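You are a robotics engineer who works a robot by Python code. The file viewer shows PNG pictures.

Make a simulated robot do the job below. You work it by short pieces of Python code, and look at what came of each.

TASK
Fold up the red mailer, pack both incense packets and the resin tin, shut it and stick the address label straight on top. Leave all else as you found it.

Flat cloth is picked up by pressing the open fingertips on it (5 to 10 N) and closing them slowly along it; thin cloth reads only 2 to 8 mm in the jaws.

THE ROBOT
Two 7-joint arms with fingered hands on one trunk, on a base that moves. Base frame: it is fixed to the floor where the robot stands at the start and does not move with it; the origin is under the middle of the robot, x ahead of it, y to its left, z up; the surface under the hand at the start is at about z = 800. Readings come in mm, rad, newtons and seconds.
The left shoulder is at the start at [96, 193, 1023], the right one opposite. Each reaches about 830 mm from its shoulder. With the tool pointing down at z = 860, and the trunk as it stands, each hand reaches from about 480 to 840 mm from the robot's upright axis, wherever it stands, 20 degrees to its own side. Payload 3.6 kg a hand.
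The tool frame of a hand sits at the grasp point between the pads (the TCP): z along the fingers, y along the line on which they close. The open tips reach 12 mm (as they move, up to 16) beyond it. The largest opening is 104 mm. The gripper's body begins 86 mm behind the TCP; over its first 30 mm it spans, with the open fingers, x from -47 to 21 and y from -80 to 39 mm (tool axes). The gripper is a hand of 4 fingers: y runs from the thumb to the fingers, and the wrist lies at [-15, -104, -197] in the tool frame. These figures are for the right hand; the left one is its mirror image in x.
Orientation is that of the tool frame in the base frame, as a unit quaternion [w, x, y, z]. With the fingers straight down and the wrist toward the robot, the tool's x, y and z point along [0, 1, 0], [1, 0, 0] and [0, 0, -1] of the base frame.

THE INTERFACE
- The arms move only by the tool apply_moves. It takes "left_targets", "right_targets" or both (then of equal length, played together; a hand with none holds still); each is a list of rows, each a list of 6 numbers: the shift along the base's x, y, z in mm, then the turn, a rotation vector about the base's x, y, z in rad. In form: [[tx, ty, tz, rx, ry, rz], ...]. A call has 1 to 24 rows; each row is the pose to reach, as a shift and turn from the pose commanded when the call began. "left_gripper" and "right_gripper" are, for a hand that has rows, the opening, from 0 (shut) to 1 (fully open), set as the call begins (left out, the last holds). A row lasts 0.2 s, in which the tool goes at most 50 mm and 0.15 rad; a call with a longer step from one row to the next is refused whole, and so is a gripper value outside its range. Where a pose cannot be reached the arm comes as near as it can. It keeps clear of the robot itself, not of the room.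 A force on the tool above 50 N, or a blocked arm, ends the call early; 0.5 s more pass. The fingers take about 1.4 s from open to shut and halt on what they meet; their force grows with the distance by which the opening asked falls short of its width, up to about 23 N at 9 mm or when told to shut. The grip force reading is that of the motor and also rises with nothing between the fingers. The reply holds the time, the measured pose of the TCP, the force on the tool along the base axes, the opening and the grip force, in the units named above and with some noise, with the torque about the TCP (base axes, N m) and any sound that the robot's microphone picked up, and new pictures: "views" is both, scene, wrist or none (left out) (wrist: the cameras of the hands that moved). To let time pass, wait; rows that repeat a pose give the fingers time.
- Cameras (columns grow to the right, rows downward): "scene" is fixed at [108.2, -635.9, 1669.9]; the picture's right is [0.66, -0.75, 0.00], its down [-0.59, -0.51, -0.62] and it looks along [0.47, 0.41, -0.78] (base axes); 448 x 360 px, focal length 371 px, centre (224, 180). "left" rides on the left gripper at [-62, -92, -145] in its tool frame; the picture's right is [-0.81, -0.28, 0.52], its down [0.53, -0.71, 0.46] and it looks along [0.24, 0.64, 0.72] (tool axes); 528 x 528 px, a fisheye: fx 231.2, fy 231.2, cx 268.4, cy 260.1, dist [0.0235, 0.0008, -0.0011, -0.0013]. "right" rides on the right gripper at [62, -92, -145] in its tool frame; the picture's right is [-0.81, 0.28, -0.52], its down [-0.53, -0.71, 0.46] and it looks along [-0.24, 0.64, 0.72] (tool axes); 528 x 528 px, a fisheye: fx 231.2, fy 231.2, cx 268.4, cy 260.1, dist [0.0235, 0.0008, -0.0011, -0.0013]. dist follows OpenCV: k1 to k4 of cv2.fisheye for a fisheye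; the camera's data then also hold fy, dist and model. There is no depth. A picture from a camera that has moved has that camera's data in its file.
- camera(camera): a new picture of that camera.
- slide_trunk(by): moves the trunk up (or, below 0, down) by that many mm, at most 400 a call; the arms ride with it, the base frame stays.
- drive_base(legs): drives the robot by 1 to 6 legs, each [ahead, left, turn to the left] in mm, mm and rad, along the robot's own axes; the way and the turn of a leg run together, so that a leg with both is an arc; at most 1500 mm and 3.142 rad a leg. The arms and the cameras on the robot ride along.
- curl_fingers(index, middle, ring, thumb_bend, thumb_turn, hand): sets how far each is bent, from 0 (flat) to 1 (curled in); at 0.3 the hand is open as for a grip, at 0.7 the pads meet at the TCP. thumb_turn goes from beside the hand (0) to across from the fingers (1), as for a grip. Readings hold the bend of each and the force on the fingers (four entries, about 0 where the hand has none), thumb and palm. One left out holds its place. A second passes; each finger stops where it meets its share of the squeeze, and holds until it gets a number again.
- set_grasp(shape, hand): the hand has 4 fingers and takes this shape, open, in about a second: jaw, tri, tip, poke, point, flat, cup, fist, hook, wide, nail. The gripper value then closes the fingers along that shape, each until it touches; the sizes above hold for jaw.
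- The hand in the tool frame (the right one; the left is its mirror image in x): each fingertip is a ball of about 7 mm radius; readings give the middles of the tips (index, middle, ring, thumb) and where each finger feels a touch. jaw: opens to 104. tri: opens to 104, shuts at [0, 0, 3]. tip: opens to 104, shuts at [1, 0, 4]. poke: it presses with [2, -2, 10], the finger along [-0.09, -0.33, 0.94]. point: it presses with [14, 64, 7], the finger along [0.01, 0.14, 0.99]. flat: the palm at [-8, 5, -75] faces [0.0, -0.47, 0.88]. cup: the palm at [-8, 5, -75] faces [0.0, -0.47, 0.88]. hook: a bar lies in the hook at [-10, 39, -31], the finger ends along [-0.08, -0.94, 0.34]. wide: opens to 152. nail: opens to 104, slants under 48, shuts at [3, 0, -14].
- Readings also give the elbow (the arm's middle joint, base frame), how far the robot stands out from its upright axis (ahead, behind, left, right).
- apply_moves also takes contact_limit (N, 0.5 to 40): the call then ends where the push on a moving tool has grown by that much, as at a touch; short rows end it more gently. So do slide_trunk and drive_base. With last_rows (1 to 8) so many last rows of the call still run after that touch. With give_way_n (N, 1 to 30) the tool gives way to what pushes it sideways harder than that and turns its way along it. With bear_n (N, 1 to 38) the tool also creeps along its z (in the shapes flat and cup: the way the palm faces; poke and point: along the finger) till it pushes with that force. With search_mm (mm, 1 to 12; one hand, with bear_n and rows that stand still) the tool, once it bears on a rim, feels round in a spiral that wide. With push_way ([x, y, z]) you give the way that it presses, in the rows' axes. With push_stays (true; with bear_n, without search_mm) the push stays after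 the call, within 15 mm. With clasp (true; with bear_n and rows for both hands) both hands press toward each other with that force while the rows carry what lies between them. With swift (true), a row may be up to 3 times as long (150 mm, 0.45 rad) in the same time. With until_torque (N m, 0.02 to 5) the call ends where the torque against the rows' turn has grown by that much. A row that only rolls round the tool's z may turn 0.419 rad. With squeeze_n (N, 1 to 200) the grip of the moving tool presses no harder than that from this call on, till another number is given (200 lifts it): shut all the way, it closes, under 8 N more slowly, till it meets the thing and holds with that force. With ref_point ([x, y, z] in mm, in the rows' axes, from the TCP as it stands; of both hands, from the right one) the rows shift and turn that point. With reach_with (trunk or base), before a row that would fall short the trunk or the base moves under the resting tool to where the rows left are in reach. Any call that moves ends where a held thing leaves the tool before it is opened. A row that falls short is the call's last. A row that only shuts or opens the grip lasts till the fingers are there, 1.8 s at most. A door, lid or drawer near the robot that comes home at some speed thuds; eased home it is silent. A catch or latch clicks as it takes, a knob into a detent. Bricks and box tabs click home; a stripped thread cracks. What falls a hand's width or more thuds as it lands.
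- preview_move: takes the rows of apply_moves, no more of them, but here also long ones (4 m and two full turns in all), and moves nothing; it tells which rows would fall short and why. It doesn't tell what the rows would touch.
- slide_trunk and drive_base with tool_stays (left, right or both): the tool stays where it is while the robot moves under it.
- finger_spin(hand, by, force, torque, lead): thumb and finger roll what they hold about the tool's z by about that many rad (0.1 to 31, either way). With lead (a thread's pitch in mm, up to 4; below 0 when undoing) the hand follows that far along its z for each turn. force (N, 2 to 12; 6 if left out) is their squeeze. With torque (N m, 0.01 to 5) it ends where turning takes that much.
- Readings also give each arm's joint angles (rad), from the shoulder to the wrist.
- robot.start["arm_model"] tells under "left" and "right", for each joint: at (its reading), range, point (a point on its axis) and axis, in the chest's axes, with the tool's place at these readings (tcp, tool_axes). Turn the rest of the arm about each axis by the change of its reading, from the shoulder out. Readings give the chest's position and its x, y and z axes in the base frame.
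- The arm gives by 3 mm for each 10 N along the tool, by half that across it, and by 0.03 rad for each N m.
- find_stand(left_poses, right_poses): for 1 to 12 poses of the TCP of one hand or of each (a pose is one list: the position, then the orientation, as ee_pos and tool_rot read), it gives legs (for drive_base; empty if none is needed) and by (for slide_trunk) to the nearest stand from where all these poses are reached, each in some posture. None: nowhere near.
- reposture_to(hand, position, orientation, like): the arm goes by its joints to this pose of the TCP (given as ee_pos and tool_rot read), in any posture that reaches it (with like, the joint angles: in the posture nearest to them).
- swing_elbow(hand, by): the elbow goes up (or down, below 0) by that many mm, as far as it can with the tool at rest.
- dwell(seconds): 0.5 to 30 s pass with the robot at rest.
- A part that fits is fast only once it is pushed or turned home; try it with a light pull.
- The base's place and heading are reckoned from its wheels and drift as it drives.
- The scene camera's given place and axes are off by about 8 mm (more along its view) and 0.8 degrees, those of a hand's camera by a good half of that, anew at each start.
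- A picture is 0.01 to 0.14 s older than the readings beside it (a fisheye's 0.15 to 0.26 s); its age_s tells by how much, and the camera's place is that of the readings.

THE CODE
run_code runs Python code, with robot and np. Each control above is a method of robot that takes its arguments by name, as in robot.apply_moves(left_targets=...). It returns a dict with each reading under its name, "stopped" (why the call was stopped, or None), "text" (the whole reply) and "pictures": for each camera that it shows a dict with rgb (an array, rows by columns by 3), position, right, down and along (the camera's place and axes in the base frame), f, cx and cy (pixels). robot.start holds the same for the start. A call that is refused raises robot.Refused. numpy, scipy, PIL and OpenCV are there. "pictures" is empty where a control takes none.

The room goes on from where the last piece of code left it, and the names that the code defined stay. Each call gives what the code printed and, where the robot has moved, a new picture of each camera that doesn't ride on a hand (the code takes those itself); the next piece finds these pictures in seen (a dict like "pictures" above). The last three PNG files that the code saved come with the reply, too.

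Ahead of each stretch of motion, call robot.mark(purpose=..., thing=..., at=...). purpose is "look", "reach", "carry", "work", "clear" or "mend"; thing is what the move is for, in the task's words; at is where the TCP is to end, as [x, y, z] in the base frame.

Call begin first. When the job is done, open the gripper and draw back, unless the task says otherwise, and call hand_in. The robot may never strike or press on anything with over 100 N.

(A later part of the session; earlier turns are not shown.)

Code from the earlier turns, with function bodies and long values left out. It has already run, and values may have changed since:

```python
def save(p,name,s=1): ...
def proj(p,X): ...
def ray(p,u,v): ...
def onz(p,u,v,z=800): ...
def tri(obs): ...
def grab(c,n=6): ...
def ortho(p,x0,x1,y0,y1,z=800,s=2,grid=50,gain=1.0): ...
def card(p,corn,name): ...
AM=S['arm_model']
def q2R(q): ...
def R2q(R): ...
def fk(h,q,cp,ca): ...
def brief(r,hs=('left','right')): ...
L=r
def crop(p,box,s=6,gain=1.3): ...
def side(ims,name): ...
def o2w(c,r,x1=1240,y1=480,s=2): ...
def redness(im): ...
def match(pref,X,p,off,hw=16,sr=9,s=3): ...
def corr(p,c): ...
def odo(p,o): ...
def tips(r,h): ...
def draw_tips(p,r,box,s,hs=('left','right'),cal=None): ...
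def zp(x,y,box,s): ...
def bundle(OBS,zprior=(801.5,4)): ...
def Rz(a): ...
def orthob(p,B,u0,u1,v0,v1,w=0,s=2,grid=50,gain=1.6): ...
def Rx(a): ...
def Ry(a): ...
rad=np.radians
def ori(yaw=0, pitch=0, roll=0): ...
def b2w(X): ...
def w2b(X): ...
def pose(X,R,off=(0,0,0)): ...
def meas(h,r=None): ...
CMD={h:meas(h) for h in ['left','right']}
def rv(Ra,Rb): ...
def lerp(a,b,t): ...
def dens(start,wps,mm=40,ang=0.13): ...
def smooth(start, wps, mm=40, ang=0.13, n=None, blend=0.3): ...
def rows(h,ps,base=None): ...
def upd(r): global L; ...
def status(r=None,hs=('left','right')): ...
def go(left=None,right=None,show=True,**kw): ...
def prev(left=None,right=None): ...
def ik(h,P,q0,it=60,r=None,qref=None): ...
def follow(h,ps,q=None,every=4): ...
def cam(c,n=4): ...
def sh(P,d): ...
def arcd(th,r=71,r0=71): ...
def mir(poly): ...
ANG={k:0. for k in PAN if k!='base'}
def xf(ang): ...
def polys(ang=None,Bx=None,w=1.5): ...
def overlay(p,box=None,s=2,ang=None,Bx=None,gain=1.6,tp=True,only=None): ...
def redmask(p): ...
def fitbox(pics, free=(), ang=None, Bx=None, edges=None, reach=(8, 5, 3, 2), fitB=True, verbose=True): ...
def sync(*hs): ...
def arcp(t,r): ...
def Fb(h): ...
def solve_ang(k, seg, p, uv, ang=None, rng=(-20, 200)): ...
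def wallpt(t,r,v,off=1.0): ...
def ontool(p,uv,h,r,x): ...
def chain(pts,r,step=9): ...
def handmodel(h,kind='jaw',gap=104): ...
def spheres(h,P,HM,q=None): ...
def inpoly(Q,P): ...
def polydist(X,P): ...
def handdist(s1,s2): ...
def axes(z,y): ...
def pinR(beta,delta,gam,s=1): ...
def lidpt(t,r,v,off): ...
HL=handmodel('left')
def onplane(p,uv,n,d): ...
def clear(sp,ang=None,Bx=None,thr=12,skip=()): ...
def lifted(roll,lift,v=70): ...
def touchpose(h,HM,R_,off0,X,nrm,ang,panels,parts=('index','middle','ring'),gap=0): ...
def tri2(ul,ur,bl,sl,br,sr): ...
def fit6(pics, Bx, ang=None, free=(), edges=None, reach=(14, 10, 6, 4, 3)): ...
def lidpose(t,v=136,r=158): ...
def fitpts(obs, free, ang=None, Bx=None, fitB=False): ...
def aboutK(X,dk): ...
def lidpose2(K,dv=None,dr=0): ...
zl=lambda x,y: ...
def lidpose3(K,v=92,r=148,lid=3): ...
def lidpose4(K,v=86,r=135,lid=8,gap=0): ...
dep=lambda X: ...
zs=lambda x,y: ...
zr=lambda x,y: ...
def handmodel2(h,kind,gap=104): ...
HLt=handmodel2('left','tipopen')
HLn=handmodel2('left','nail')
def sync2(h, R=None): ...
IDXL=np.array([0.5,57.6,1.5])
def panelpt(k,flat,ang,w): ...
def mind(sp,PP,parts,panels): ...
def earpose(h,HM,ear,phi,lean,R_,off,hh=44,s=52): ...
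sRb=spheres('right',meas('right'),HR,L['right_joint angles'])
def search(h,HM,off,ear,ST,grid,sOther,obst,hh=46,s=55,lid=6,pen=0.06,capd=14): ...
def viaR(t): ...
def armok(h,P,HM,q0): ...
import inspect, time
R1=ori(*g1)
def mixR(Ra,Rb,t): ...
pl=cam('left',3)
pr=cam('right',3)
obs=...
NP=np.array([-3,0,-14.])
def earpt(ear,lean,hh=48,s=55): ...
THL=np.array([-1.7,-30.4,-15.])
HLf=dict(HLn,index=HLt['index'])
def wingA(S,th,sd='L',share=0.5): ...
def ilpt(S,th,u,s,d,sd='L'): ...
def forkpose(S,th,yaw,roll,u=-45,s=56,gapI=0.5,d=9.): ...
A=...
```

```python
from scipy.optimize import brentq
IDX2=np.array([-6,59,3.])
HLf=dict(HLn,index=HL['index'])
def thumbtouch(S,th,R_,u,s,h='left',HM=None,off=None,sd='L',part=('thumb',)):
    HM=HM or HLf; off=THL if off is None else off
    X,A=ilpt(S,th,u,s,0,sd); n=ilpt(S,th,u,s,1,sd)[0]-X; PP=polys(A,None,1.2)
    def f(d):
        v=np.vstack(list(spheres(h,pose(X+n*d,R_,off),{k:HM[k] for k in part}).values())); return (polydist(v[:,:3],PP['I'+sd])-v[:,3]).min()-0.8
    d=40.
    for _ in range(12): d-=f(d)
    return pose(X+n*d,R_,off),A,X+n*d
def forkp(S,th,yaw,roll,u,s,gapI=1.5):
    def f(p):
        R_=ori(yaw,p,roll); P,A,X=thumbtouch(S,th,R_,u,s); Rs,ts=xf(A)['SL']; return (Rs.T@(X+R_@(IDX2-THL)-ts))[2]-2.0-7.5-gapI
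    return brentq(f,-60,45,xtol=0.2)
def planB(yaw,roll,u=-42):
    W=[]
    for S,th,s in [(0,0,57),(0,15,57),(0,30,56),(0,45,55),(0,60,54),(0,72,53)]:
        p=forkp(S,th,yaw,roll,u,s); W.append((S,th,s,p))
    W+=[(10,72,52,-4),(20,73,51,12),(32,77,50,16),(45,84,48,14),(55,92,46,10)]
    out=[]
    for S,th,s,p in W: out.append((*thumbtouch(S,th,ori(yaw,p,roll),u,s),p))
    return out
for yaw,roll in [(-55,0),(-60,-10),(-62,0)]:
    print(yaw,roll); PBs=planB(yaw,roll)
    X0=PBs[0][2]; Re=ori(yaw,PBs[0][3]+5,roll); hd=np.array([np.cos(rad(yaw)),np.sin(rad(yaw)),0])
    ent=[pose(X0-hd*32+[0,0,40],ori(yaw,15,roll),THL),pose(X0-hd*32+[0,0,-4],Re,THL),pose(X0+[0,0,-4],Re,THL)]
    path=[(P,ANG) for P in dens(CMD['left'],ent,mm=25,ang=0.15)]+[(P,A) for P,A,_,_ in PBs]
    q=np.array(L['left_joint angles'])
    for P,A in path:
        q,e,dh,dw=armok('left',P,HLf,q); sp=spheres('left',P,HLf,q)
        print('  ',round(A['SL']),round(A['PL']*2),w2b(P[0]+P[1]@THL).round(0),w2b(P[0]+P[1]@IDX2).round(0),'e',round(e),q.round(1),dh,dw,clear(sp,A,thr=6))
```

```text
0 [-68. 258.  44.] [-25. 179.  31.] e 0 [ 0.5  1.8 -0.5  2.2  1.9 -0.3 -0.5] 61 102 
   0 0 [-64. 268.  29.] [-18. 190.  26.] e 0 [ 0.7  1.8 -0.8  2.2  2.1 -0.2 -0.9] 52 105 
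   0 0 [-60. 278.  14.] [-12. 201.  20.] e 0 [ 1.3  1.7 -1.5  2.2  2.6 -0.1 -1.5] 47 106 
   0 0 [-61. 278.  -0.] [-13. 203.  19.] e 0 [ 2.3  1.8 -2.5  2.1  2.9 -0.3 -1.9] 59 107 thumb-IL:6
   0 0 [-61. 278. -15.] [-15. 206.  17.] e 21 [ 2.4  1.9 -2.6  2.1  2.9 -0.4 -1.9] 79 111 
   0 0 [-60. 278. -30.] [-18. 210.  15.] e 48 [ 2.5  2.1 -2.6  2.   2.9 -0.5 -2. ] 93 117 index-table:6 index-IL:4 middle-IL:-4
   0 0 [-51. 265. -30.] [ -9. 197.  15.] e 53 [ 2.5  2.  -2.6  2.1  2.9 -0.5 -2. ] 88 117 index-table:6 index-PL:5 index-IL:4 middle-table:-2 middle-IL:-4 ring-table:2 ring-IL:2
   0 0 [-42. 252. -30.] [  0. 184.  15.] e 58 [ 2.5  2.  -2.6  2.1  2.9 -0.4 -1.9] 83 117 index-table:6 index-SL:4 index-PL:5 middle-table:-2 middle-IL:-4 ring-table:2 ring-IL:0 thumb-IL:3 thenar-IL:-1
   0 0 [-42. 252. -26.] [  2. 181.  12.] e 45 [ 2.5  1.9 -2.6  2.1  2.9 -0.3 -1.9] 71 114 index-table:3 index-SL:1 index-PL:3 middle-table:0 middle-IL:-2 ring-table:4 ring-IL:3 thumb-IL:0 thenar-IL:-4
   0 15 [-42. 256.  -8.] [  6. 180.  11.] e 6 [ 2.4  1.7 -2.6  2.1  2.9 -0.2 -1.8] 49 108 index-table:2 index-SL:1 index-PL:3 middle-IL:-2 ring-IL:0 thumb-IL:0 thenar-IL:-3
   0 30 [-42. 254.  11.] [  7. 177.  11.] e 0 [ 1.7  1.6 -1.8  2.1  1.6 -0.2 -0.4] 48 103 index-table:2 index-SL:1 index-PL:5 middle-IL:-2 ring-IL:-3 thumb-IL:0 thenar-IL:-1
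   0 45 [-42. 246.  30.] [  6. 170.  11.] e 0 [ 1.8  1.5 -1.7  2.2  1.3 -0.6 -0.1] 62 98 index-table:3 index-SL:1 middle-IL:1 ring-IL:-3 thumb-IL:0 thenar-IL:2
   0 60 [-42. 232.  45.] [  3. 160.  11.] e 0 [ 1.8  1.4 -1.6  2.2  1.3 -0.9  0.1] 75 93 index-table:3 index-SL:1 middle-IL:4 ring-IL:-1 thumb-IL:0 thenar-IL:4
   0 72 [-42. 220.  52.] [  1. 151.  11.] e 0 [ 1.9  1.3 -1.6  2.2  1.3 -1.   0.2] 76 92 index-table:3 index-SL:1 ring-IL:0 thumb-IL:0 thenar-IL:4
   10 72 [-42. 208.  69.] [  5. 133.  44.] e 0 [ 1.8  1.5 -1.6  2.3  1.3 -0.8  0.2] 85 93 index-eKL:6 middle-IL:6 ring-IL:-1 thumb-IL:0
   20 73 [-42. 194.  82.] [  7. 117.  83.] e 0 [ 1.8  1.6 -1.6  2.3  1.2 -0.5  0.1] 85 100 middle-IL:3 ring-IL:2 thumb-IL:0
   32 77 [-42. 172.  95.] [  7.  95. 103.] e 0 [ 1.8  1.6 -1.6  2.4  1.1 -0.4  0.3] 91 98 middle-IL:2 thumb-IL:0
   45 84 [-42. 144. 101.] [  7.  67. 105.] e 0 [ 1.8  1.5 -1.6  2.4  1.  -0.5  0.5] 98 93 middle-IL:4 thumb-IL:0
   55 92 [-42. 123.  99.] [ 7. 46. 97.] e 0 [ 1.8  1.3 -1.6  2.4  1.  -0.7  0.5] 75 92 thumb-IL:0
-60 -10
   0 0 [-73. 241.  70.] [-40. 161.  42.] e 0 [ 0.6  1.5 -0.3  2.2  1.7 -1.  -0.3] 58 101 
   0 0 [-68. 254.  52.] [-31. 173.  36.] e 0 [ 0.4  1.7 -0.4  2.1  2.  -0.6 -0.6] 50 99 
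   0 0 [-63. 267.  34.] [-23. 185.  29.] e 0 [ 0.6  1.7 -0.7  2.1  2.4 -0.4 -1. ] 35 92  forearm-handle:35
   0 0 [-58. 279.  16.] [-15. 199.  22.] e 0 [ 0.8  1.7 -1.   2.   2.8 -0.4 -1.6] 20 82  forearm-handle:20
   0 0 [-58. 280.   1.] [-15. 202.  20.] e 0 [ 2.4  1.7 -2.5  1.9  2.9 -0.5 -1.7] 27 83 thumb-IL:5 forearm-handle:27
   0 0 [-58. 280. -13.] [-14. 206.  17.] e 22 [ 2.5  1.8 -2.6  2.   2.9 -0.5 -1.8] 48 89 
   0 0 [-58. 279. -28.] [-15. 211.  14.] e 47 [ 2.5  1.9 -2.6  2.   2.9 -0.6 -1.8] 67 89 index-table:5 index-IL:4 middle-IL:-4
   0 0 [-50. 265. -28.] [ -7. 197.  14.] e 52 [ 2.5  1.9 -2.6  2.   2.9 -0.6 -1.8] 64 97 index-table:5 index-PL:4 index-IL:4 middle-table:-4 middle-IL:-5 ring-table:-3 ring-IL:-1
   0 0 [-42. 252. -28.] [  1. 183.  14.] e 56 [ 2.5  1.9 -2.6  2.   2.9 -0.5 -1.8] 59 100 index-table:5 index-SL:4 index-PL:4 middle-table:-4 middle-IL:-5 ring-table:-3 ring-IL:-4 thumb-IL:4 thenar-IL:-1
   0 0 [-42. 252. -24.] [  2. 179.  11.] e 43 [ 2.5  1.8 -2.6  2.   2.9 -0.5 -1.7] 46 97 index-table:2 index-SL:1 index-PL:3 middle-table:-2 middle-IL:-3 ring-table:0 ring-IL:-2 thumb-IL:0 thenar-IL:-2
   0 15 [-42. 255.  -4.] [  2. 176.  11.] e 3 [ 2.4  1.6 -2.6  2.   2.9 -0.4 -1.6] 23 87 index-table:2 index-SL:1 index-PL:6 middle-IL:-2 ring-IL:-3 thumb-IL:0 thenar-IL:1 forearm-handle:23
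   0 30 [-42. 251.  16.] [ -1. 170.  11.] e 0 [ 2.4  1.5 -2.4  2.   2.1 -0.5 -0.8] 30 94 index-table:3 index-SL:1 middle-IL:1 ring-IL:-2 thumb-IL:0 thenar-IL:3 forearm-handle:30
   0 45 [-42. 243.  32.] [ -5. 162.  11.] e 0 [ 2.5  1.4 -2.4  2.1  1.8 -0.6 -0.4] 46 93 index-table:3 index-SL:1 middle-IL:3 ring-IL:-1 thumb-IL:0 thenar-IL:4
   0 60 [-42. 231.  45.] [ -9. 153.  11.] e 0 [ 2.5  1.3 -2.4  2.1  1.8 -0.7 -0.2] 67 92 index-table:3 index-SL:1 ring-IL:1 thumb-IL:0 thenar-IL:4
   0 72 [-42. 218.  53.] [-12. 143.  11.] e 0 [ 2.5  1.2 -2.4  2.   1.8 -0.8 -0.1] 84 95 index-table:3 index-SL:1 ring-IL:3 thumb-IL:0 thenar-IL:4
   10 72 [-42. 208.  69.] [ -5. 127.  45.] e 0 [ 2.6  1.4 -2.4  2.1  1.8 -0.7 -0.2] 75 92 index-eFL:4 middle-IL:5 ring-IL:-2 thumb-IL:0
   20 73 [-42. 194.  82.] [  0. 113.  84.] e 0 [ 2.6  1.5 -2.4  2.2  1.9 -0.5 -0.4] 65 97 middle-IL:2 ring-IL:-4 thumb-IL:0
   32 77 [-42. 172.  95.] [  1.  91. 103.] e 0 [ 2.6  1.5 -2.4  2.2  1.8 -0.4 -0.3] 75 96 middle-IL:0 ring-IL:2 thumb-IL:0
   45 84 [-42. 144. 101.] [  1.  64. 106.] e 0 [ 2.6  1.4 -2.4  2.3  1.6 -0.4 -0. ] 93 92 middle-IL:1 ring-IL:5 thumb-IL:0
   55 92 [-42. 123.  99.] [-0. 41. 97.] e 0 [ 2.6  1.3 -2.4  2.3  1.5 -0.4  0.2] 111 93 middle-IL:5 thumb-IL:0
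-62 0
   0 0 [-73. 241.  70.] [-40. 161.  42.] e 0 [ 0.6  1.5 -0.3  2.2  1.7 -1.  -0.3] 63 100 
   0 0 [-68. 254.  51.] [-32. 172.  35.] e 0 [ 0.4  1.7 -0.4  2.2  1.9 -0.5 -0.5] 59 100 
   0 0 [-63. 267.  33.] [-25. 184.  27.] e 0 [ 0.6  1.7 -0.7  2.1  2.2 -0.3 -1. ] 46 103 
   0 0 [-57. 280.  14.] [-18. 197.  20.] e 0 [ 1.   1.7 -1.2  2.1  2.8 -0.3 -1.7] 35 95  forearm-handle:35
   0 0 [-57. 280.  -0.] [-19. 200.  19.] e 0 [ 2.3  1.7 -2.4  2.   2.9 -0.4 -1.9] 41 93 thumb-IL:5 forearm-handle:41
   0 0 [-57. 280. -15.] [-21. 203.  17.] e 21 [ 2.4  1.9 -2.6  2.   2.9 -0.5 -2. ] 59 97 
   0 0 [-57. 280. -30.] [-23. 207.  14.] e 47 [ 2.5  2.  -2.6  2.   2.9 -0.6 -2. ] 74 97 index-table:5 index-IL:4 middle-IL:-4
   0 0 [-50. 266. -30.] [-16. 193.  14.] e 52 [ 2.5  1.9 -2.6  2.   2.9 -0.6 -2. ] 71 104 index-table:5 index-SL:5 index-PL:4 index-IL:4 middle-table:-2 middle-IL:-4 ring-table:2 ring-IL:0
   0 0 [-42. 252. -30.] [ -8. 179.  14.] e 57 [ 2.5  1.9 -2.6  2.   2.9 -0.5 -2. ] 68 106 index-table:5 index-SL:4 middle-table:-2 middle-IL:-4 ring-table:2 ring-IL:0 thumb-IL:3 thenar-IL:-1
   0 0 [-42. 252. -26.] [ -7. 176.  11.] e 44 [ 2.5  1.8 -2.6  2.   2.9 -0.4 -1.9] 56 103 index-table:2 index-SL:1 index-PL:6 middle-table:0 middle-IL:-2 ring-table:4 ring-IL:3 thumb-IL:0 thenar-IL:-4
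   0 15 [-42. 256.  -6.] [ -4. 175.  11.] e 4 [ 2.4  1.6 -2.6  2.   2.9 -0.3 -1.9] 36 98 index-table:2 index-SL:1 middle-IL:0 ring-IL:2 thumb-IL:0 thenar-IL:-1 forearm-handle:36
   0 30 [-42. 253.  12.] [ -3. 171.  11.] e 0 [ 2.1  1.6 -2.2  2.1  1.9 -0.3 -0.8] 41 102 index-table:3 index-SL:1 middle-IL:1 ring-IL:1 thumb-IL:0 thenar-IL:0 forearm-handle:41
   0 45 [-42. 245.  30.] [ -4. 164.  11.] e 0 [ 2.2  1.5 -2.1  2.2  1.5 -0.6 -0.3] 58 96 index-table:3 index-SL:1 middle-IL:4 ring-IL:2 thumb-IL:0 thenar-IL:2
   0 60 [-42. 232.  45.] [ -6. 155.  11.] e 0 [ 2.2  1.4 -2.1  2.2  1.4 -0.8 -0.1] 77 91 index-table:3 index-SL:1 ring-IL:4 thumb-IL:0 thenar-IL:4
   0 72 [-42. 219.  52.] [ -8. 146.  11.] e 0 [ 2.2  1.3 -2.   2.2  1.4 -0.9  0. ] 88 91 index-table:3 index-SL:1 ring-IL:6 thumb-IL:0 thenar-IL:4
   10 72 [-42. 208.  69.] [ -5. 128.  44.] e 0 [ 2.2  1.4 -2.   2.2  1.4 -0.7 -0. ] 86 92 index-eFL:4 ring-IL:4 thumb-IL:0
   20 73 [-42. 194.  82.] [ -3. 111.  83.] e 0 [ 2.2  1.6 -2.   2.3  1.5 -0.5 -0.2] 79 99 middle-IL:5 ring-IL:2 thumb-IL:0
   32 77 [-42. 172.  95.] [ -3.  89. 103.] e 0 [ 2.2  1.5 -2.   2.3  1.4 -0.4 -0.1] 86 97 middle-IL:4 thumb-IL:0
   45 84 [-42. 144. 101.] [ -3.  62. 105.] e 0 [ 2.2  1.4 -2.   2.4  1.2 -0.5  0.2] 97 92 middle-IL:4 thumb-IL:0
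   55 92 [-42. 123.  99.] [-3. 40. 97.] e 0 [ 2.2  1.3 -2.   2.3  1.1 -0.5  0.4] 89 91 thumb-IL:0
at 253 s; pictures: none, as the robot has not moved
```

```python
INL=np.array([-1.4,29.3,-14.1])
for yaw,roll,p in [(-45,0,22),(-55,0,22),(-50,-10,22),(-40,-10,22),(-60,0,22)]:
    print(yaw,roll,p)
    R_=ori(yaw,p,roll); hd=np.array([np.cos(rad(yaw)),np.sin(rad(yaw)),0]); X0=np.array([-59,256,-11.])
    ent=[pose(X0-hd*24+[0,0,45],ori(yaw,12,roll),THL),pose(X0-hd*24,R_,THL),pose(X0,R_,THL)]
    path=[(P,ANG) for P in dens(CMD['left'],ent,mm=25,ang=0.15)]
    for S,pp,yy in [(0,p,yaw),(10,p-4,yaw),(25,p-8,yaw-5),(40,p-12,-60),(55,5,-68),(65,0,-72)]:
        P,A,X=thumbtouch(S,0,ori(yy,pp,roll*0.5),-59,62,HM=HLn); path.append((P,A))
    q=np.array(L['left_joint angles'])
    for P,A in path:
        q,e,dh,dw=armok('left',P,HLn,q); sp=spheres('left',P,HLn,q)
        print('  ',round(A['SL']),w2b(P[0]+P[1]@THL).round(0),w2b(P[0]+P[1]@INL).round(0),'e',round(e),q.round(1),dh,dw,clear(sp,A,thr=6))
```

```text
-45 0 22
   0 [-78. 237.  77.] [-48. 187.  66.] e 0 [ 0.7  1.5 -0.3  2.2  1.6 -1.  -0.1] 70 100 
   0 [-78. 247.  67.] [-44. 198.  61.] e 0 [ 0.5  1.7 -0.4  2.3  1.7 -0.6 -0.2] 78 100 
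   0 [-78. 256.  56.] [-40. 209.  56.] e 0 [ 0.5  1.9 -0.6  2.3  1.6 -0.3 -0.1] 81 106 
   0 [-77. 264.  45.] [-37. 220.  51.] e 0 [ 0.8  1.8 -0.9  2.3  1.2 -0.2  0.2] 75 110 
   0 [-76. 273.  34.] [-34. 232.  46.] e 0 [ 1.3  1.8 -1.5  2.3  0.6 -0.1  0.6] 76 117 
   0 [-76. 273.  12.] [-35. 233.  28.] e 0 [ 1.8  1.8 -2.   2.3  0.3 -0.1  0.8] 77 122 
   0 [-76. 273. -11.] [-36. 234.  11.] e 0 [ 2.3  1.9 -2.6  2.2  0.1  0.   0.8] 90 133 index-table:2 index-IL:1
   0 [-59. 256. -11.] [-19. 217.  11.] e 0 [ 2.3  1.7 -2.6  2.2 -1.2 -0.1  2.2] 74 117 index-table:2 index-IL:1 thumb-IL:-1
   0 [-59. 256. -33.] [-19. 217. -12.] e 0 [ 2.2  1.6 -2.6  2.1 -1.4 -0.2  2.5] 68 106 index-table:-20 index-PL:3 index-IL:-9 middle-table:-14 middle-IL:-9 ring-table:-9 ring-IL:-8 thumb-IL:0 thenar-IL:-4
   10 [-59. 257.  10.] [-18. 217.  28.] e 0 [ 1.4  1.7 -1.6  2.2 -0.6 -0.1  1.8] 66 109 index-IL:0 middle-IL:3 thumb-IL:0
   25 [-59. 247.  52.] [-21. 203.  65.] e 0 [ 0.6  1.8 -0.8  2.3 -0.  -0.1  1.4] 74 107 thumb-IL:0
   40 [-59. 230.  84.] [-29. 179.  94.] e 0 [ 0.3  2.  -0.4  2.3  0.1  0.1  1.4] 103 115 thumb-IL:0
   55 [-59. 204. 111.] [-36. 149. 115.] e 0 [ 0.2  2.2 -0.2  2.3  0.1  0.1  1.4] 144 137 thumb-IL:0
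   65 [-59. 184. 124.] [-40. 127. 123.] e 0 [ 0.1  2.4 -0.1  2.3  0.1  0.2  1.5] 175 164 thumb-IL:0
-55 0 22
   0 [-77. 240.  75.] [-48. 188.  65.] e 0 [ 0.6  1.5 -0.3  2.2  1.7 -1.  -0.2] 68 99 
   0 [-76. 252.  61.] [-45. 201.  59.] e 0 [ 0.5  1.8 -0.4  2.2  1.8 -0.5 -0.4] 74 102 
   0 [-75. 264.  48.] [-42. 215.  52.] e 0 [ 0.6  1.8 -0.7  2.3  1.9 -0.2 -0.6] 68 107 
   0 [-73. 276.  34.] [-39. 228.  46.] e 0 [ 1.1  1.8 -1.2  2.2  2.2 -0.1 -1. ] 61 113 
   0 [-73. 276.  12.] [-40. 229.  28.] e 0 [ 1.7  1.8 -1.9  2.2  2.6 -0.2 -1.6] 58 112 
   0 [-73. 276. -11.] [-41. 230.  11.] e 0 [ 2.3  1.8 -2.5  2.1  2.9 -0.2 -1.9] 66 113 index-table:2 index-IL:1
   0 [-59. 256. -11.] [-27. 211.  11.] e 3 [ 2.4  1.7 -2.6  2.1  2.9 -0.2 -1.9] 59 115 index-table:2 index-IL:1 thumb-IL:0
   0 [-59. 256. -23.] [-27. 211.  -1.] e 10 [ 2.4  1.7 -2.6  2.1  2.9 -0.1 -1.9] 58 114 index-table:-10 index-PL:2 index-IL:-7 middle-table:-3 middle-IL:-5 ring-table:2 ring-IL:0 thumb-IL:1 thenar-IL:2
   10 [-59. 256.  15.] [-26. 210.  33.] e 0 [ 1.7  1.7 -1.9  2.2  2.5 -0.1 -1.4] 54 110 index-IL:6 thumb-IL:0
   25 [-59. 247.  52.] [-30. 197.  66.] e 0 [ 1.3  1.7 -1.3  2.2  2.  -0.3 -0.8] 60 109 thumb-IL:0
   40 [-59. 230.  84.] [-29. 179.  94.] e 0 [ 1.3  1.7 -1.1  2.3  1.6 -0.4 -0.3] 79 107 thumb-IL:0
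   55 [-59. 204. 111.] [-36. 149. 115.] e 0 [ 1.3  1.6 -1.   2.3  1.6 -0.7 -0.3] 92 99 thumb-IL:0
   65 [-59. 184. 124.] [-40. 127. 123.] e 0 [ 1.4  1.4 -1.   2.3  1.6 -0.9 -0.2] 94 94 thumb-IL:0
-50 -10 22
   0 [-77. 240.  74.] [-47. 189.  65.] e 0 [ 0.6  1.5 -0.3  2.2  1.7 -1.  -0.2] 64 100 
   0 [-77. 252.  61.] [-43. 203.  59.] e 0 [ 0.5  1.8 -0.4  2.2  1.9 -0.5 -0.4] 66 101 
   0 [-76. 263.  48.] [-39. 217.  52.] e 0 [ 0.7  1.8 -0.8  2.2  2.2 -0.3 -0.7] 57 106 
   0 [-74. 274.  34.] [-35. 231.  45.] e 0 [ 1.1  1.8 -1.2  2.2  2.5 -0.2 -1.2] 50 104 
   0 [-75. 274.  12.] [-35. 233.  28.] e 0 [ 1.6  1.7 -1.8  2.1  2.9 -0.2 -1.6] 48 103 
   0 [-74. 274. -11.] [-36. 234.  10.] e 0 [ 2.4  1.8 -2.6  2.1  2.9 -0.3 -1.7] 62 107 index-table:2 index-IL:0 middle-IL:5
   0 [-59. 256. -11.] [-20. 216.  10.] e 6 [ 2.4  1.7 -2.6  2.1  2.9 -0.2 -1.7] 52 108 index-table:2 index-IL:0 middle-IL:5 thumb-IL:0
   0 [-59. 256. -18.] [-22. 215.   4.] e 8 [ 2.4  1.7 -2.6  2.1  2.9 -0.1 -1.7] 59 114 index-table:-4 index-IL:-6 middle-table:1 middle-IL:-1 ring-table:5 ring-IL:3 thumb-IL:0
   10 [-59. 256.  15.] [-21. 214.  32.] e 0 [ 1.7  1.7 -1.9  2.2  2.5 -0.1 -1.3] 53 110 index-IL:5 thumb-IL:0
   25 [-59. 247.  52.] [-24. 200.  66.] e 0 [ 1.2  1.7 -1.3  2.2  2.  -0.2 -0.7] 57 108 thumb-IL:0
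   40 [-59. 230.  84.] [-29. 179.  94.] e 0 [ 1.2  1.7 -1.1  2.3  1.9 -0.4 -0.5] 71 106 thumb-IL:0
   55 [-59. 204. 111.] [-36. 149. 115.] e 0 [ 1.2  1.6 -0.9  2.3  1.8 -0.8 -0.4] 84 98 thumb-IL:0
   65 [-59. 184. 124.] [-40. 127. 123.] e 0 [ 1.3  1.4 -0.8  2.3  1.7 -1.  -0.3] 87 95 thumb-IL:0
-40 -10 22
   0 [-78. 237.  77.] [-47. 187.  66.] e 0 [ 0.6  1.5 -0.3  2.2  1.7 -1.  -0.1] 67 100 
   0 [-78. 246.  67.] [-42. 199.  61.] e 0 [ 0.5  1.7 -0.4  2.2  1.8 -0.6 -0.2] 72 100 
   0 [-78. 255.  56.] [-38. 211.  56.] e 0 [ 0.5  1.8 -0.6  2.3  1.8 -0.3 -0.3] 72 106 
   0 [-78. 264.  45.] [-34. 223.  51.] e 0 [ 0.6  1.9 -0.8  2.3  1.9 -0.1 -0.3] 67 109 
   0 [-77. 271.  34.] [-31. 236.  45.] e 0 [ 0.9  1.8 -1.1  2.3  1.8  0.  -0.4] 65 112 
   0 [-77. 272.  12.] [-32. 237.  28.] e 0 [ 1.1  1.8 -1.4  2.2  1.4  0.1 -0.1] 62 111 
   0 [-77. 271. -11.] [-32. 239.  10.] e 0 [ 1.1  1.7 -1.5  2.1  1.4  0.3 -0.1] 62 108 index-table:2 index-IL:0 middle-IL:5
   0 [-59. 256. -11.] [-14. 223.  10.] e 0 [ 1.1  1.6 -1.5  2.1  1.5  0.2 -0.2] 57 104 index-table:2 index-IL:0 middle-IL:5 thumb-IL:-1
   0 [-59. 256. -26.] [-15. 222.  -5.] e 0 [ 1.1  1.6 -1.5  2.1  1.8  0.3 -0.5] 65 103 index-table:-13 index-IL:-8 middle-table:-8 middle-IL:-9 ring-table:-4 ring-IL:-6 thumb-IL:0 thenar-IL:-1
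   10 [-59. 257.  10.] [-14. 222.  28.] e 0 [ 1.1  1.7 -1.3  2.2  2.3  0.2 -1. ] 63 106 index-IL:-1 middle-IL:2 ring-IL:4 thumb-IL:0
   25 [-59. 247.  52.] [-17. 207.  65.] e 0 [ 0.6  1.8 -0.8  2.3  2.8  0.1 -1.3] 72 107 thumb-IL:0
   40 [-59. 230.  84.] [-29. 179.  94.] e 0 [ 0.3  2.  -0.4  2.3  2.8 -0.2 -1.3] 92 111 thumb-IL:0
   55 [-59. 204. 111.] [-36. 149. 115.] e 0 [ 0.2  2.1 -0.1  2.3  2.8 -0.2 -1.2] 131 125 thumb-IL:0
   65 [-59. 184. 124.] [-40. 127. 123.] e 0 [ 0.1  2.3 -0.   2.3  2.8 -0.3 -1.2] 164 146 thumb-IL:0
-60 0 22
   0 [-76. 240.  75.] [-49. 188.  65.] e 0 [ 0.6  1.5 -0.3  2.2  1.7 -1.  -0.2] 67 100 
   0 [-75. 253.  61.] [-46. 201.  59.] e 0 [ 0.5  1.8 -0.4  2.2  1.9 -0.5 -0.4] 70 101 
   0 [-73. 265.  48.] [-44. 213.  52.] e 0 [ 0.7  1.8 -0.7  2.2  2.1 -0.3 -0.8] 62 106 
   0 [-71. 277.  34.] [-41. 226.  46.] e 0 [ 1.   1.8 -1.2  2.2  2.4 -0.2 -1.3] 54 107 
   0 [-71. 277.  12.] [-42. 227.  28.] e 0 [ 1.4  1.7 -1.6  2.1  2.8 -0.2 -1.8] 47 104 
   0 [-71. 277. -11.] [-43. 229.  11.] e 0 [ 2.3  1.8 -2.5  2.1  2.9 -0.3 -1.9] 54 104 index-IL:1
   0 [-59. 256. -11.] [-31. 208.  11.] e 2 [ 2.4  1.7 -2.6  2.1  2.9 -0.2 -1.9] 50 108 index-table:2 index-IL:1 thumb-IL:0
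   0 [-59. 256. -16.] [-31. 208.   6.] e 5 [ 2.4  1.7 -2.6  2.1  2.9 -0.2 -1.9] 49 107 index-table:-3 index-PL:5 index-IL:-4 middle-table:4 middle-IL:2 thumb-IL:1
   10 [-59. 256.  15.] [-30. 207.  33.] e 0 [ 2.   1.7 -2.1  2.1  2.4 -0.2 -1.4] 48 110 thumb-IL:0
   25 [-59. 247.  52.] [-34. 195.  66.] e 0 [ 1.8  1.7 -1.8  2.2  2.  -0.4 -0.9] 53 111 thumb-IL:0
   40 [-59. 230.  84.] [-29. 179.  94.] e 0 [ 1.8  1.7 -1.6  2.3  1.6 -0.5 -0.3] 76 109 thumb-IL:0
   55 [-59. 204. 111.] [-36. 149. 115.] e 0 [ 1.9  1.6 -1.5  2.3  1.6 -0.7 -0.3] 92 99 thumb-IL:0
   65 [-59. 184. 124.] [-40. 127. 123.] e 0 [ 1.9  1.5 -1.5  2.3  1.6 -0.9 -0.2] 102 93 thumb-IL:0
at 253 s; pictures: none, as the robot has not moved
```

```python
def manifold(h,P,q0,n=14,step=0.12):
    cp=np.array(L['chest position']); ca=L['chest axes']; out=[]
    for sg in (1,-1):
        q=np.array(q0,float); pv=None
        for i in range(n):
            t,T,pts,axs=fk(h,q,cp,ca); J=np.vstack([np.cross(axs,t-pts).T/300,axs.T]); v=np.linalg.svd(J)[2][-1]
            if pv is None:
                dz=(fk(h,q+v*0.01,cp,ca)[2][3]-pts[3])[2]; v=v*np.sign(dz)*sg
            elif v@pv<0: v=-v
            pv=v; q,e,er,pts=ik(h,P,q+v*step)
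            if e>2: break
            out.append((sg*(i+1),q.copy(),pts))
    return sorted(out,key=lambda t:t[0])
q0=np.array(L['left_joint angles'])
cp=np.array(L['chest position']); ca=L['chest axes']; print(fk('left',q0,cp,ca)[2].round(0), L['left_elbow'])
MF=manifold('left',CMD['left'],q0,10,0.15)
for i,q,pts in MF: print(i,q.round(2),pts[3].round(0))
yaw,roll,p=-60,0,22
R_=ori(yaw,p,roll); hd=np.array([np.cos(rad(yaw)),np.sin(rad(yaw)),0]); X0=np.array([-59,256,-11.])
ent=[pose(X0-hd*24+[0,0,45],ori(yaw,12,roll),THL),pose(X0-hd*24,R_,THL),pose(X0,R_,THL)]
path=dens(CMD['left'],ent,mm=25,ang=0.15)+[thumbtouch(S,0,ori(yy,pp,0),-59,62,HM=HLn)[0] for S,pp,yy in [(10,p-4,yaw),(25,p-8,yaw-5),(40,p-12,-70),(55,5,-75),(65,0,-80)]]
for i,q,_ in [MF[3],MF[6]]:
    print('start',i)
    for P in path:
        q,e,dh,dw=armok('left',P,HLn,q); print('   ',q.round(1),round(e),dh,dw,fk('left',q,cp,ca)[2][3].round(0))
```

```text
[[ 351.  243. 1136.]
 [ 356.  311. 1136.]
 [ 370.  400. 1110.]
 [ 432.  602. 1049.]
 [ 520.  561. 1051.]
 [ 664.  430. 1071.]
 [ 667.  405. 1022.]] [431.1, 601.6, 1050.0]
-10 [ 0.72  0.65  0.14  2.16  1.28 -2.   -0.2 ] [441. 497. 898.]
-9 [ 0.72  0.65  0.14  2.16  1.28 -2.   -0.2 ] [441. 497. 898.]
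-8 [ 0.72  0.64  0.14  2.16  1.27 -2.01 -0.2 ] [441. 496. 898.]
-7 [ 0.7   0.73  0.09  2.16  1.33 -1.92 -0.17] [437. 516. 913.]
-6 [ 0.69  0.82  0.04  2.16  1.38 -1.82 -0.15] [433. 535. 931.]
-5 [ 0.69  0.91 -0.01  2.16  1.43 -1.73 -0.13] [430. 553. 951.]
-4 [ 0.7   1.   -0.07  2.16  1.47 -1.64 -0.12] [429. 568. 972.]
-3 [ 0.72  1.08 -0.14  2.16  1.51 -1.54 -0.11] [429. 581. 993.]
-2 [ 0.75  1.16 -0.22  2.16  1.55 -1.46 -0.11] [ 429.  591. 1015.]
-1 [ 0.8   1.23 -0.31  2.16  1.58 -1.38 -0.11] [ 430.  598. 1034.]
1 [ 0.94  1.32 -0.51  2.16  1.64 -1.27 -0.11] [ 433.  606. 1064.]
2 [ 1.03  1.36 -0.62  2.16  1.66 -1.23 -0.12] [ 435.  608. 1074.]
3 [ 1.12  1.38 -0.73  2.16  1.67 -1.2  -0.12] [ 436.  609. 1083.]
4 [ 1.22  1.4  -0.84  2.16  1.69 -1.17 -0.12] [ 437.  610. 1090.]
5 [ 1.32  1.41 -0.95  2.16  1.7  -1.15 -0.13] [ 438.  611. 1096.]
6 [ 1.42  1.42 -1.06  2.16  1.71 -1.13 -0.13] [ 439.  611. 1101.]
7 [ 1.52  1.43 -1.17  2.16  1.72 -1.11 -0.13] [ 440.  611. 1106.]
8 [ 1.62  1.43 -1.28  2.16  1.73 -1.1  -0.13] [ 441.  612. 1110.]
9 [ 1.72  1.44 -1.39  2.16  1.73 -1.08 -0.14] [ 442.  612. 1114.]
10 [ 1.82  1.44 -1.5   2.16  1.74 -1.07 -0.14] [ 443.  612. 1118.]
start -7
    [ 0.6  0.7  0.2  2.2  1.3 -1.8 -0.3] 0 100 163 [401. 519. 905.]
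    [ 0.4  0.7  0.4  2.2  1.3 -1.7 -0.4] 0 100 163 [367. 512. 895.]
    [ 0.3  0.6  0.5  2.2  1.3 -1.6 -0.6] 0 88 152 [335. 497. 885.]
    [ 0.2  0.5  0.6  2.2  1.3 -1.5 -0.8] 0 79 142 [308. 478. 875.]
    [ 0.2  0.4  0.6  2.1  1.4 -1.5 -0.9] 0 82 135 [294. 460. 867.]
    [ 0.2  0.4  0.6  2.1  1.4 -1.4 -1.1] 0 93 129 [285. 443. 860.]
    [ 0.2  0.4  0.6  2.1  1.4 -1.4 -1. ] 0 103 141 [297. 439. 856.]
    [ 0.2  0.4  0.5  2.1  1.3 -1.4 -0.9] 0 91 146 [307. 456. 862.]
    [ 0.3  0.5  0.5  2.2  1.4 -1.5 -0.8] 0 87 151 [335. 482. 874.]
    [ 0.4  0.6  0.4  2.3  1.4 -1.6 -0.6] 0 104 166 [370. 502. 888.]
    [ 0.6  0.7  0.2  2.3  1.4 -1.7 -0.5] 0 108 172 [414. 516. 906.]
    [ 0.8  0.7  0.1  2.3  1.4 -1.7 -0.4] 0 116 176 [452. 518. 922.]
start -4
    [ 0.5  1.   0.1  2.2  1.5 -1.5 -0.2] 0 76 141 [391. 576. 973.]
    [ 0.3  1.   0.3  2.2  1.4 -1.4 -0.4] 0 77 142 [353. 573. 963.]
    [ 0.1  0.9  0.4  2.2  1.4 -1.3 -0.5] 0 87 147 [317. 557. 946.]
    [ 0.   0.7  0.5  2.2  1.5 -1.2 -0.7] 0 79 142 [287. 537. 929.]
    [ 0.   0.7  0.5  2.1  1.5 -1.2 -0.9] 0 82 135 [273. 519. 916.]
    [ 0.   0.6  0.5  2.1  1.6 -1.1 -1.1] 0 93 129 [264. 501. 904.]
    [ 0.1  0.6  0.4  2.1  1.5 -1.1 -1. ] 0 103 141 [279. 501. 898.]
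    [ 0.1  0.7  0.5  2.1  1.5 -1.1 -0.8] 0 91 146 [288. 519. 911.]
    [ 0.2  0.8  0.4  2.2  1.5 -1.2 -0.7] 0 87 151 [316. 544. 930.]
    [ 0.3  0.9  0.3  2.3  1.5 -1.3 -0.6] 0 82 147 [352. 564. 951.]
    [ 0.5  1.   0.1  2.3  1.5 -1.3 -0.5] 0 85 139 [398. 579. 979.]
    [ 0.8  1.1 -0.1  2.3  1.5 -1.4 -0.4] 0 86 125 [441. 577. 994.]
at 253 s; pictures: none, as the robot has not moved
```

```python
JP=np.array([0,0,3.])
HL36=handmodel('left','jaw',36); HL0=handmodel('left','jaw',2)
def chk(h,ps,HM,A=None,q=None,thr=8,other=None,every=1,off=JP):
    q=np.array(L[h+'_joint angles'] if q is None else q); cp=np.array(L['chest position']); ca=L['chest axes']
    for i,P in enumerate(ps):
        a=A[i] if isinstance(A,list) else (A or ANG); hm=HM[i] if isinstance(HM,list) else HM
        q,e,dh,dw=armok(h,P,hm,q)
        if i%every==every-1 or i==len(ps)-1 or e>2:
            sp=spheres(h,P,hm,q); print(' ',i,w2b(P[0]+P[1]@off).round(0),'e',round(e),q.round(1),('h%d w%d'%(dh,dw) if h=='left' else ''),clear(sp,a,thr=thr),handdist(sp,other)[0] if other else '')
    return q
RA1=ori(-78,0,15); RA2=ori(-88,0,28)
Xf,_=earpt('eFL',66,50,50); Xk,_=earpt('eKL',65.5,50,50)
pa=smooth(CMD['left'],[pose([-50,160,92],mixR(R1,RA1,0.4),JP),pose(Xf+[0,3,34],RA1,JP),pose(Xf,RA1,JP)],mm=25)
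chk('left',pa,[HL]*2+[handmodel('left','jaw',70)]*2+[HL36]*(len(pa)-4),other=sRb)
q=None
for ear,lean,R_ in [('eFL',66,RA1),('eFL',82,RA1),('eKL',65.5,RA2),('eKL',82,RA2)]:
    X,A=earpt(ear,lean,50,50); q=chk('left',[pose(X,R_,JP)],HL36,A,q,thr=14,other=sRb)
print(clear(spheres('left',CMD['left'],HL),ANG,thr=20))
```

```text
0 [-62. 187.  74.] e 0 [ 0.9  1.2 -0.4  2.2  1.6 -1.3 -0.1] h74 w106 index-eFL:3 middle-eFL:3 157
  1 [-55. 170.  85.] e 0 [ 1.   1.2 -0.4  2.3  1.5 -1.3 -0.1] h68 w108 index-eFL:-2 middle-eFL:-2 141
  2 [-51. 155.  92.] e 0 [ 1.   1.2 -0.4  2.3  1.4 -1.3 -0.1] h66 w109 index-eFL:2 middle-eFL:2 140
  3 [-50. 143.  96.] e 0 [ 1.   1.2 -0.4  2.4  1.3 -1.3 -0.1] h67 w110  129
  4 [-50. 132.  98.] e 0 [ 0.9  1.2 -0.4  2.4  1.3 -1.2 -0.1] h69 w111  128
  5 [-50. 122.  89.] e 0 [ 0.9  1.2 -0.4  2.5  1.1 -1.2 -0.2] h73 w114  117
  6 [-50. 120.  67.] e 0 [ 0.8  1.2 -0.5  2.5  1.1 -1.1 -0.2] h79 w118  112
  0 [-50. 120.  67.] e 0 [ 0.8  1.2 -0.5  2.5  1.1 -1.1 -0.2] h78 w117  112
  0 [-32. 120.  58.] e 0 [ 0.9  1.1 -0.5  2.4  1.1 -1.1 -0.2] h78 w120  107
  0 [ 51. 123.  67.] e 0 [ 1.   1.1 -0.5  2.2  1.1 -1.  -0.7] h70 w122 middle-eKL:14 108
  0 [ 33. 123.  58.] e 0 [ 0.9  1.1 -0.5  2.2  1.1 -1.  -0.6] h75 w121 middle-eKL:14 ring-eKL:12 104
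middle-eFL:19
at 253 s; pictures: none, as the robot has not moved
```

```python
pa=smooth(CMD['left'],[pose([-64,198,100],mixR(R1,RA1,0.3),JP),pose(Xf+[0,8,36],RA1,JP),pose(Xf,RA1,JP)],mm=25)
chk('left',pa,[HL]*2+[handmodel('left','jaw',70)]*2+[HL36]*(len(pa)-4))
robot.mark(purpose='reach',thing='front-left ear of the red mailer',at=pa[-1][0].tolist())
upd(robot.set_grasp(shape='jaw',hand='left'))
r=go(left=pa,left_gripper=0.33)
pl=cam('left',2); pr=cam('right',2)
side([overlay(pl,(120,100,420,400),3.3,gain=1.9),overlay(pr,(100,0,400,300),3.3,gain=1.9)],'a.png')
```

```text
0 [-66. 200.  84.] e 0 [ 0.9  1.3 -0.4  2.2  1.6 -1.3 -0.1] h76 w102  
  1 [-63. 190.  96.] e 0 [ 0.9  1.3 -0.3  2.3  1.6 -1.2 -0.2] h85 w101 index-eFL:7 
  2 [-59. 176. 100.] e 0 [ 0.9  1.3 -0.3  2.4  1.5 -1.2 -0.2] h83 w102  
  3 [-56. 159. 102.] e 0 [ 0.9  1.3 -0.4  2.4  1.4 -1.2 -0.2] h78 w104  
  4 [-52. 141. 100.] e 0 [ 0.9  1.2 -0.4  2.5  1.3 -1.2 -0.2] h74 w107  
  5 [-50. 125.  88.] e 0 [ 0.9  1.2 -0.4  2.5  1.1 -1.1 -0.2] h74 w113  
  6 [-50. 120.  67.] e 0 [ 0.8  1.1 -0.5  2.5  1.1 -1.1 -0.2] h79 w118  
t=257.6 stopped=None
 left: box=[-52.4 118.2  69.9] err=[-2.1 -1.1 -0. ] rerr=0.007 F=[ 1.3 -0.2 -0.2] T=[0.02, -0.01, 0.0] gap=35.5 ff=[0.0, 0.0, 0.0, 0.0, 0.0, 0.0]
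   tips=[[-52.3, 93.5, 64.7], [-36.3, 97.0, 68.8], [-20.9, 99.6, 77.7], [-56.3, 142.8, 67.2]] q=[0.84, 1.14, -0.47, 2.46, 1.06, -1.12, -0.19] elb=[-224.  472.  209.]
 right: box=[-14.1 -73.7  13.4] err=[0.2 1.4 0.2] rerr=0.015 F=[ 0.5 -1.6 17.3] T=[0.07, -0.09, 0.11] gap=93.0 ff=[0.1, 9.7, 0.0, 0.1, 7.8, 0.0]
   tips=[[19.5, -26.0, 13.0], [34.2, -36.9, 10.9], [46.7, -47.0, 16.2], [-54.8, -116.3, 11.9]] q=[1.89, 0.71, -1.74, 1.94, -2.04, 0.69, -2.83] elb=[-240. -391.  277.]
Traceback (most recent call last):
  File "code94", line 5, in <module>
    r=go(left=pa,left_gripper=0.33)
  File "code11", line 67, in go
    if show: status(r)
             ~~~~~~^^^
  File "code11", line 51, in status
    if l.split(':')[0] not in S and l.strip(): print(' | '+l)
       ^^^^^^^^^^^^^^^^^^^^^^^^
TypeError: argument of type 'int' is not iterable
at 258 s; pictures: scene
```

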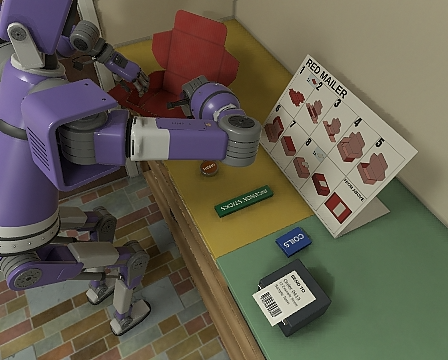

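```python
print(L['text'])
pl=cam('left',2); pr=cam('right',2)
side([overlay(pl,(120,100,420,400),3.3,gain=1.9),overlay(pr,(100,0,400,300),3.3,gain=1.9)],'a.png')
```

```text
time: 257.6
left_ee_pos: [670.2, 264.8, 869.9]
left_tool_rot: [-0.022, 0.974, 0.186, 0.126]
left_contact_force: [1.3, 0.0, -0.2]
left_wrist_torque: [0.02, -0.01, 0.0]
left_finger_gap: 35.5
left_gripper_force: 0.0
left_shape: jaw
left_bend: [0.57, 0.57, 0.57, 0.57, 1.0]
left_finger forces: [0.0, 0.0, 0.0, 0.0, 0.0, 0.0]
left_fingertips: [[-6.2, 24.2, 3.8], [10.7, 24.1, 4.0], [28.0, 24.8, -0.6], [0.6, -24.9, 2.8]]
left_joint angles: [0.836, 1.145, -0.471, 2.457, 1.061, -1.121, -0.19]
left_elbow: [442.1, 585.4, 1009.5]
right_ee_pos: [740.0, 82.0, 813.4]
right_tool_rot: [0.008, 0.276, 0.961, 0.014]
right_contact_force: [0.8, -1.5, 17.3]
right_still pressing with: 18
right_wrist_torque: [0.07, -0.09, 0.11]
right_finger_gap: 93.0
right_gripper_force: 0.0
right_shape: jaw
right_bend: [0.31, 0.3, 0.3, 0.38, 0.97]
right_finger forces: [0.1, 9.7, 0.0, 0.1, 7.8, 0.0]
right_fingertips: [[6.6, 57.9, 2.2], [-11.6, 59.5, 4.5], [-27.7, 60.4, -0.7], [2.1, -58.9, -0.4]]
right_touch: [-, [-8.5, 62.2, 10.6], -, [4.5, -65.5, 6.7]]
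right_joint angles: [1.89, 0.71, -1.737, 1.939, -2.042, 0.693, -2.831]
right_elbow: [570.4, -268.3, 1077.4]
left joints allow a turn about the tool's z of: [4.189, -0.175]
trunk travel left (down, up): [-370.0, 167.0]
robot x, y, heading: [265.8, 121.7, -0.063]
stands out: [539.0, 269.0, 546.0, 440.0]
chest position: [326.5, 119.8, 1145.9]
chest axes: [[0.8606, -0.0535, -0.5064], [0.0621, 0.9981, 0.0001], [0.5055, -0.0315, 0.8623]]
at 262 s; pictures: a.png
```

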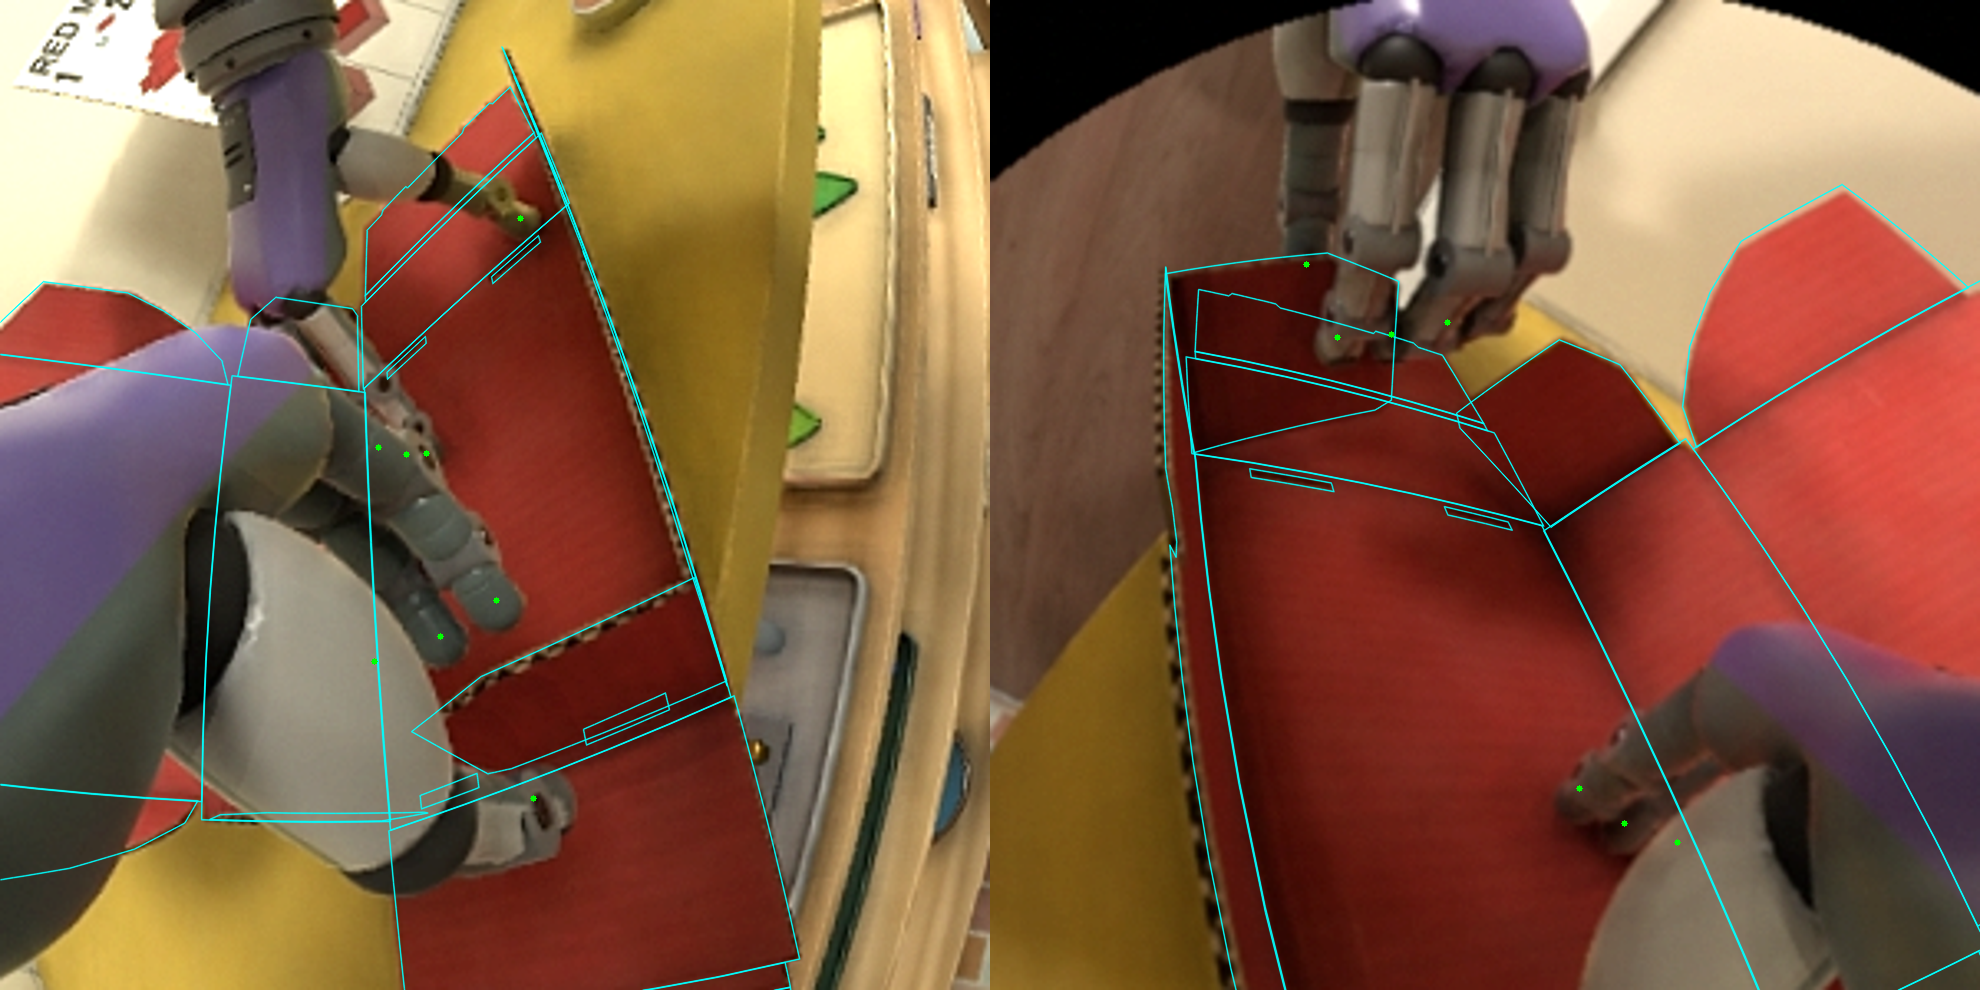

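```python
STD={'time','trunk travel left (down, up)','robot x, y, heading','stands out','chest position','chest axes'}|{h+'_'+k for h in ('left','right') for k in ['ee_pos','tool_rot','contact_force','wrist_torque','finger_gap','gripper_force','shape','bend','finger forces','fingertips','joint angles','elbow']}|{h+" joints allow a turn about the tool's z of" for h in ('left','right')}
src=inspect.getsource(status).replace('not in S ','not in STD '); exec(src)
src=inspect.getsource(go).replace('not in S ','not in STD '); exec(src)
arc=[pose(earpt('eFL',t,50,50)[0],RA1,JP) for t in (70,75,80,84)]
robot.mark(purpose='work',thing='front wall of the red mailer',at=arc[-1][0].tolist())
r=go(left=[CMD['left']],left_gripper=0.0,squeeze_n=8,show=False); print(r['stopped'],Fb('left'),r['left_finger forces'],r['left_finger_gap'])
r=go(left=arc+[arc[-1]])
```

```text
None [-0.9225 -0.655   0.8   ] [0.2, 1.1, 0.0, 0.0, 1.7, 0.0] 0.4
t=265.9 stopped=None
 left: box=[-32.  119.9  59. ] err=[-0.8  0.6 -0. ] rerr=0.005 F=[-1.9 -0.3  0.4] T=[-0.02, 0.08, -0.02] gap=0.0 ff=[3.2, 3.9, 0.0, 0.0, 7.8, 0.1]
   tips=[[-35.7, 114.3, 54.8], [-19.1, 117.4, 57.5], [-5.3, 125.3, 65.7], [-32.7, 129.0, 55.4]] q=[0.86, 1.11, -0.49, 2.37, 1.08, -1.1, -0.26] elb=[-224.  466.  201.]
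 right: box=[-13.9 -73.4  13.6] err=[0.5 1.6 0.4] rerr=0.010 F=[ 0.9 -1.  18.3] T=[0.16, -0.21, 0.19] gap=93.1 ff=[0.0, 10.6, 0.0, 0.0, 6.5, 0.1]
   tips=[[20.0, -26.0, 13.2], [34.7, -36.9, 11.1], [47.1, -47.1, 16.5], [-54.2, -116.5, 10.7]] q=[1.89, 0.71, -1.74, 1.94, -2.04, 0.7, -2.83] elb=[-240. -393.  278.]
 | left_touch: [[-5.0, 0.3, 2.9], [10.7, -0.9, 4.7], -, [0.3, -3.4, 3.2]]
 | right_still pressing with: 18
 | right_touch: [-, [-8.6, 62.4, 12.4], -, [5.5, -64.5, 8.5]]
at 266 s; pictures: scene
```

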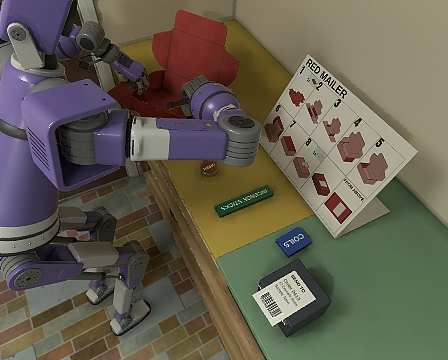

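```python
Xk,_=earpt('eKL',65.5,50,52)
pa=[CMD['left']]+dens(CMD['left'],[pose(Xk,RA2,JP)],mm=22)
robot.mark(purpose='reach',thing='back-left ear of the red mailer',at=pa[-1][0].tolist())
r=go(left=pa,left_gripper=0.35)
pl=cam('left',2); pr=cam('right',2)
A=dict(ANG,F=76)
side([overlay(pl,(160,120,480,440),3.1,ang=A,gain=1.9),overlay(pr,(100,0,400,300),3.3,ang=A,gain=1.9)],'a.png')
```

```text
t=269.6 stopped=None
 left: box=[ 47.  121.6  68.9] err=[-0.4 -1.3 -1.6] rerr=0.008 F=[-0.2 -0.4 -0.1] T=[0.02, 0.05, -0.01] gap=36.5 ff=[0.1, 0.0, 0.0, 0.1, 0.0, 0.0]
   tips=[[44.0, 96.1, 62.4], [59.5, 96.7, 70.8], [73.2, 96.1, 81.5], [47.1, 148.8, 66.3]] q=[0.97, 1.06, -0.53, 2.17, 1.14, -1.01, -0.67] elb=[-204.  452.  196.]
 right: box=[-14.  -73.8  13.4] err=[0.3 1.3 0.2] rerr=0.014 F=[ 1.3 -1.4 17.3] T=[0.0, -0.09, 0.07] gap=93.1 ff=[0.0, 9.5, 0.1, 0.0, 8.1, 0.0]
   tips=[[19.9, -26.3, 12.8], [34.5, -37.3, 10.7], [46.9, -47.5, 16.1], [-53.8, -116.4, 11.5]] q=[1.89, 0.71, -1.74, 1.94, -2.05, 0.7, -2.82] elb=[-242. -392.  277.]
 | right_still pressing with: 18
 | right_touch: [-, [-7.6, 61.9, 11.4], -, [5.8, -64.7, 6.8]]
at 272 s; pictures: scene, a.png
```

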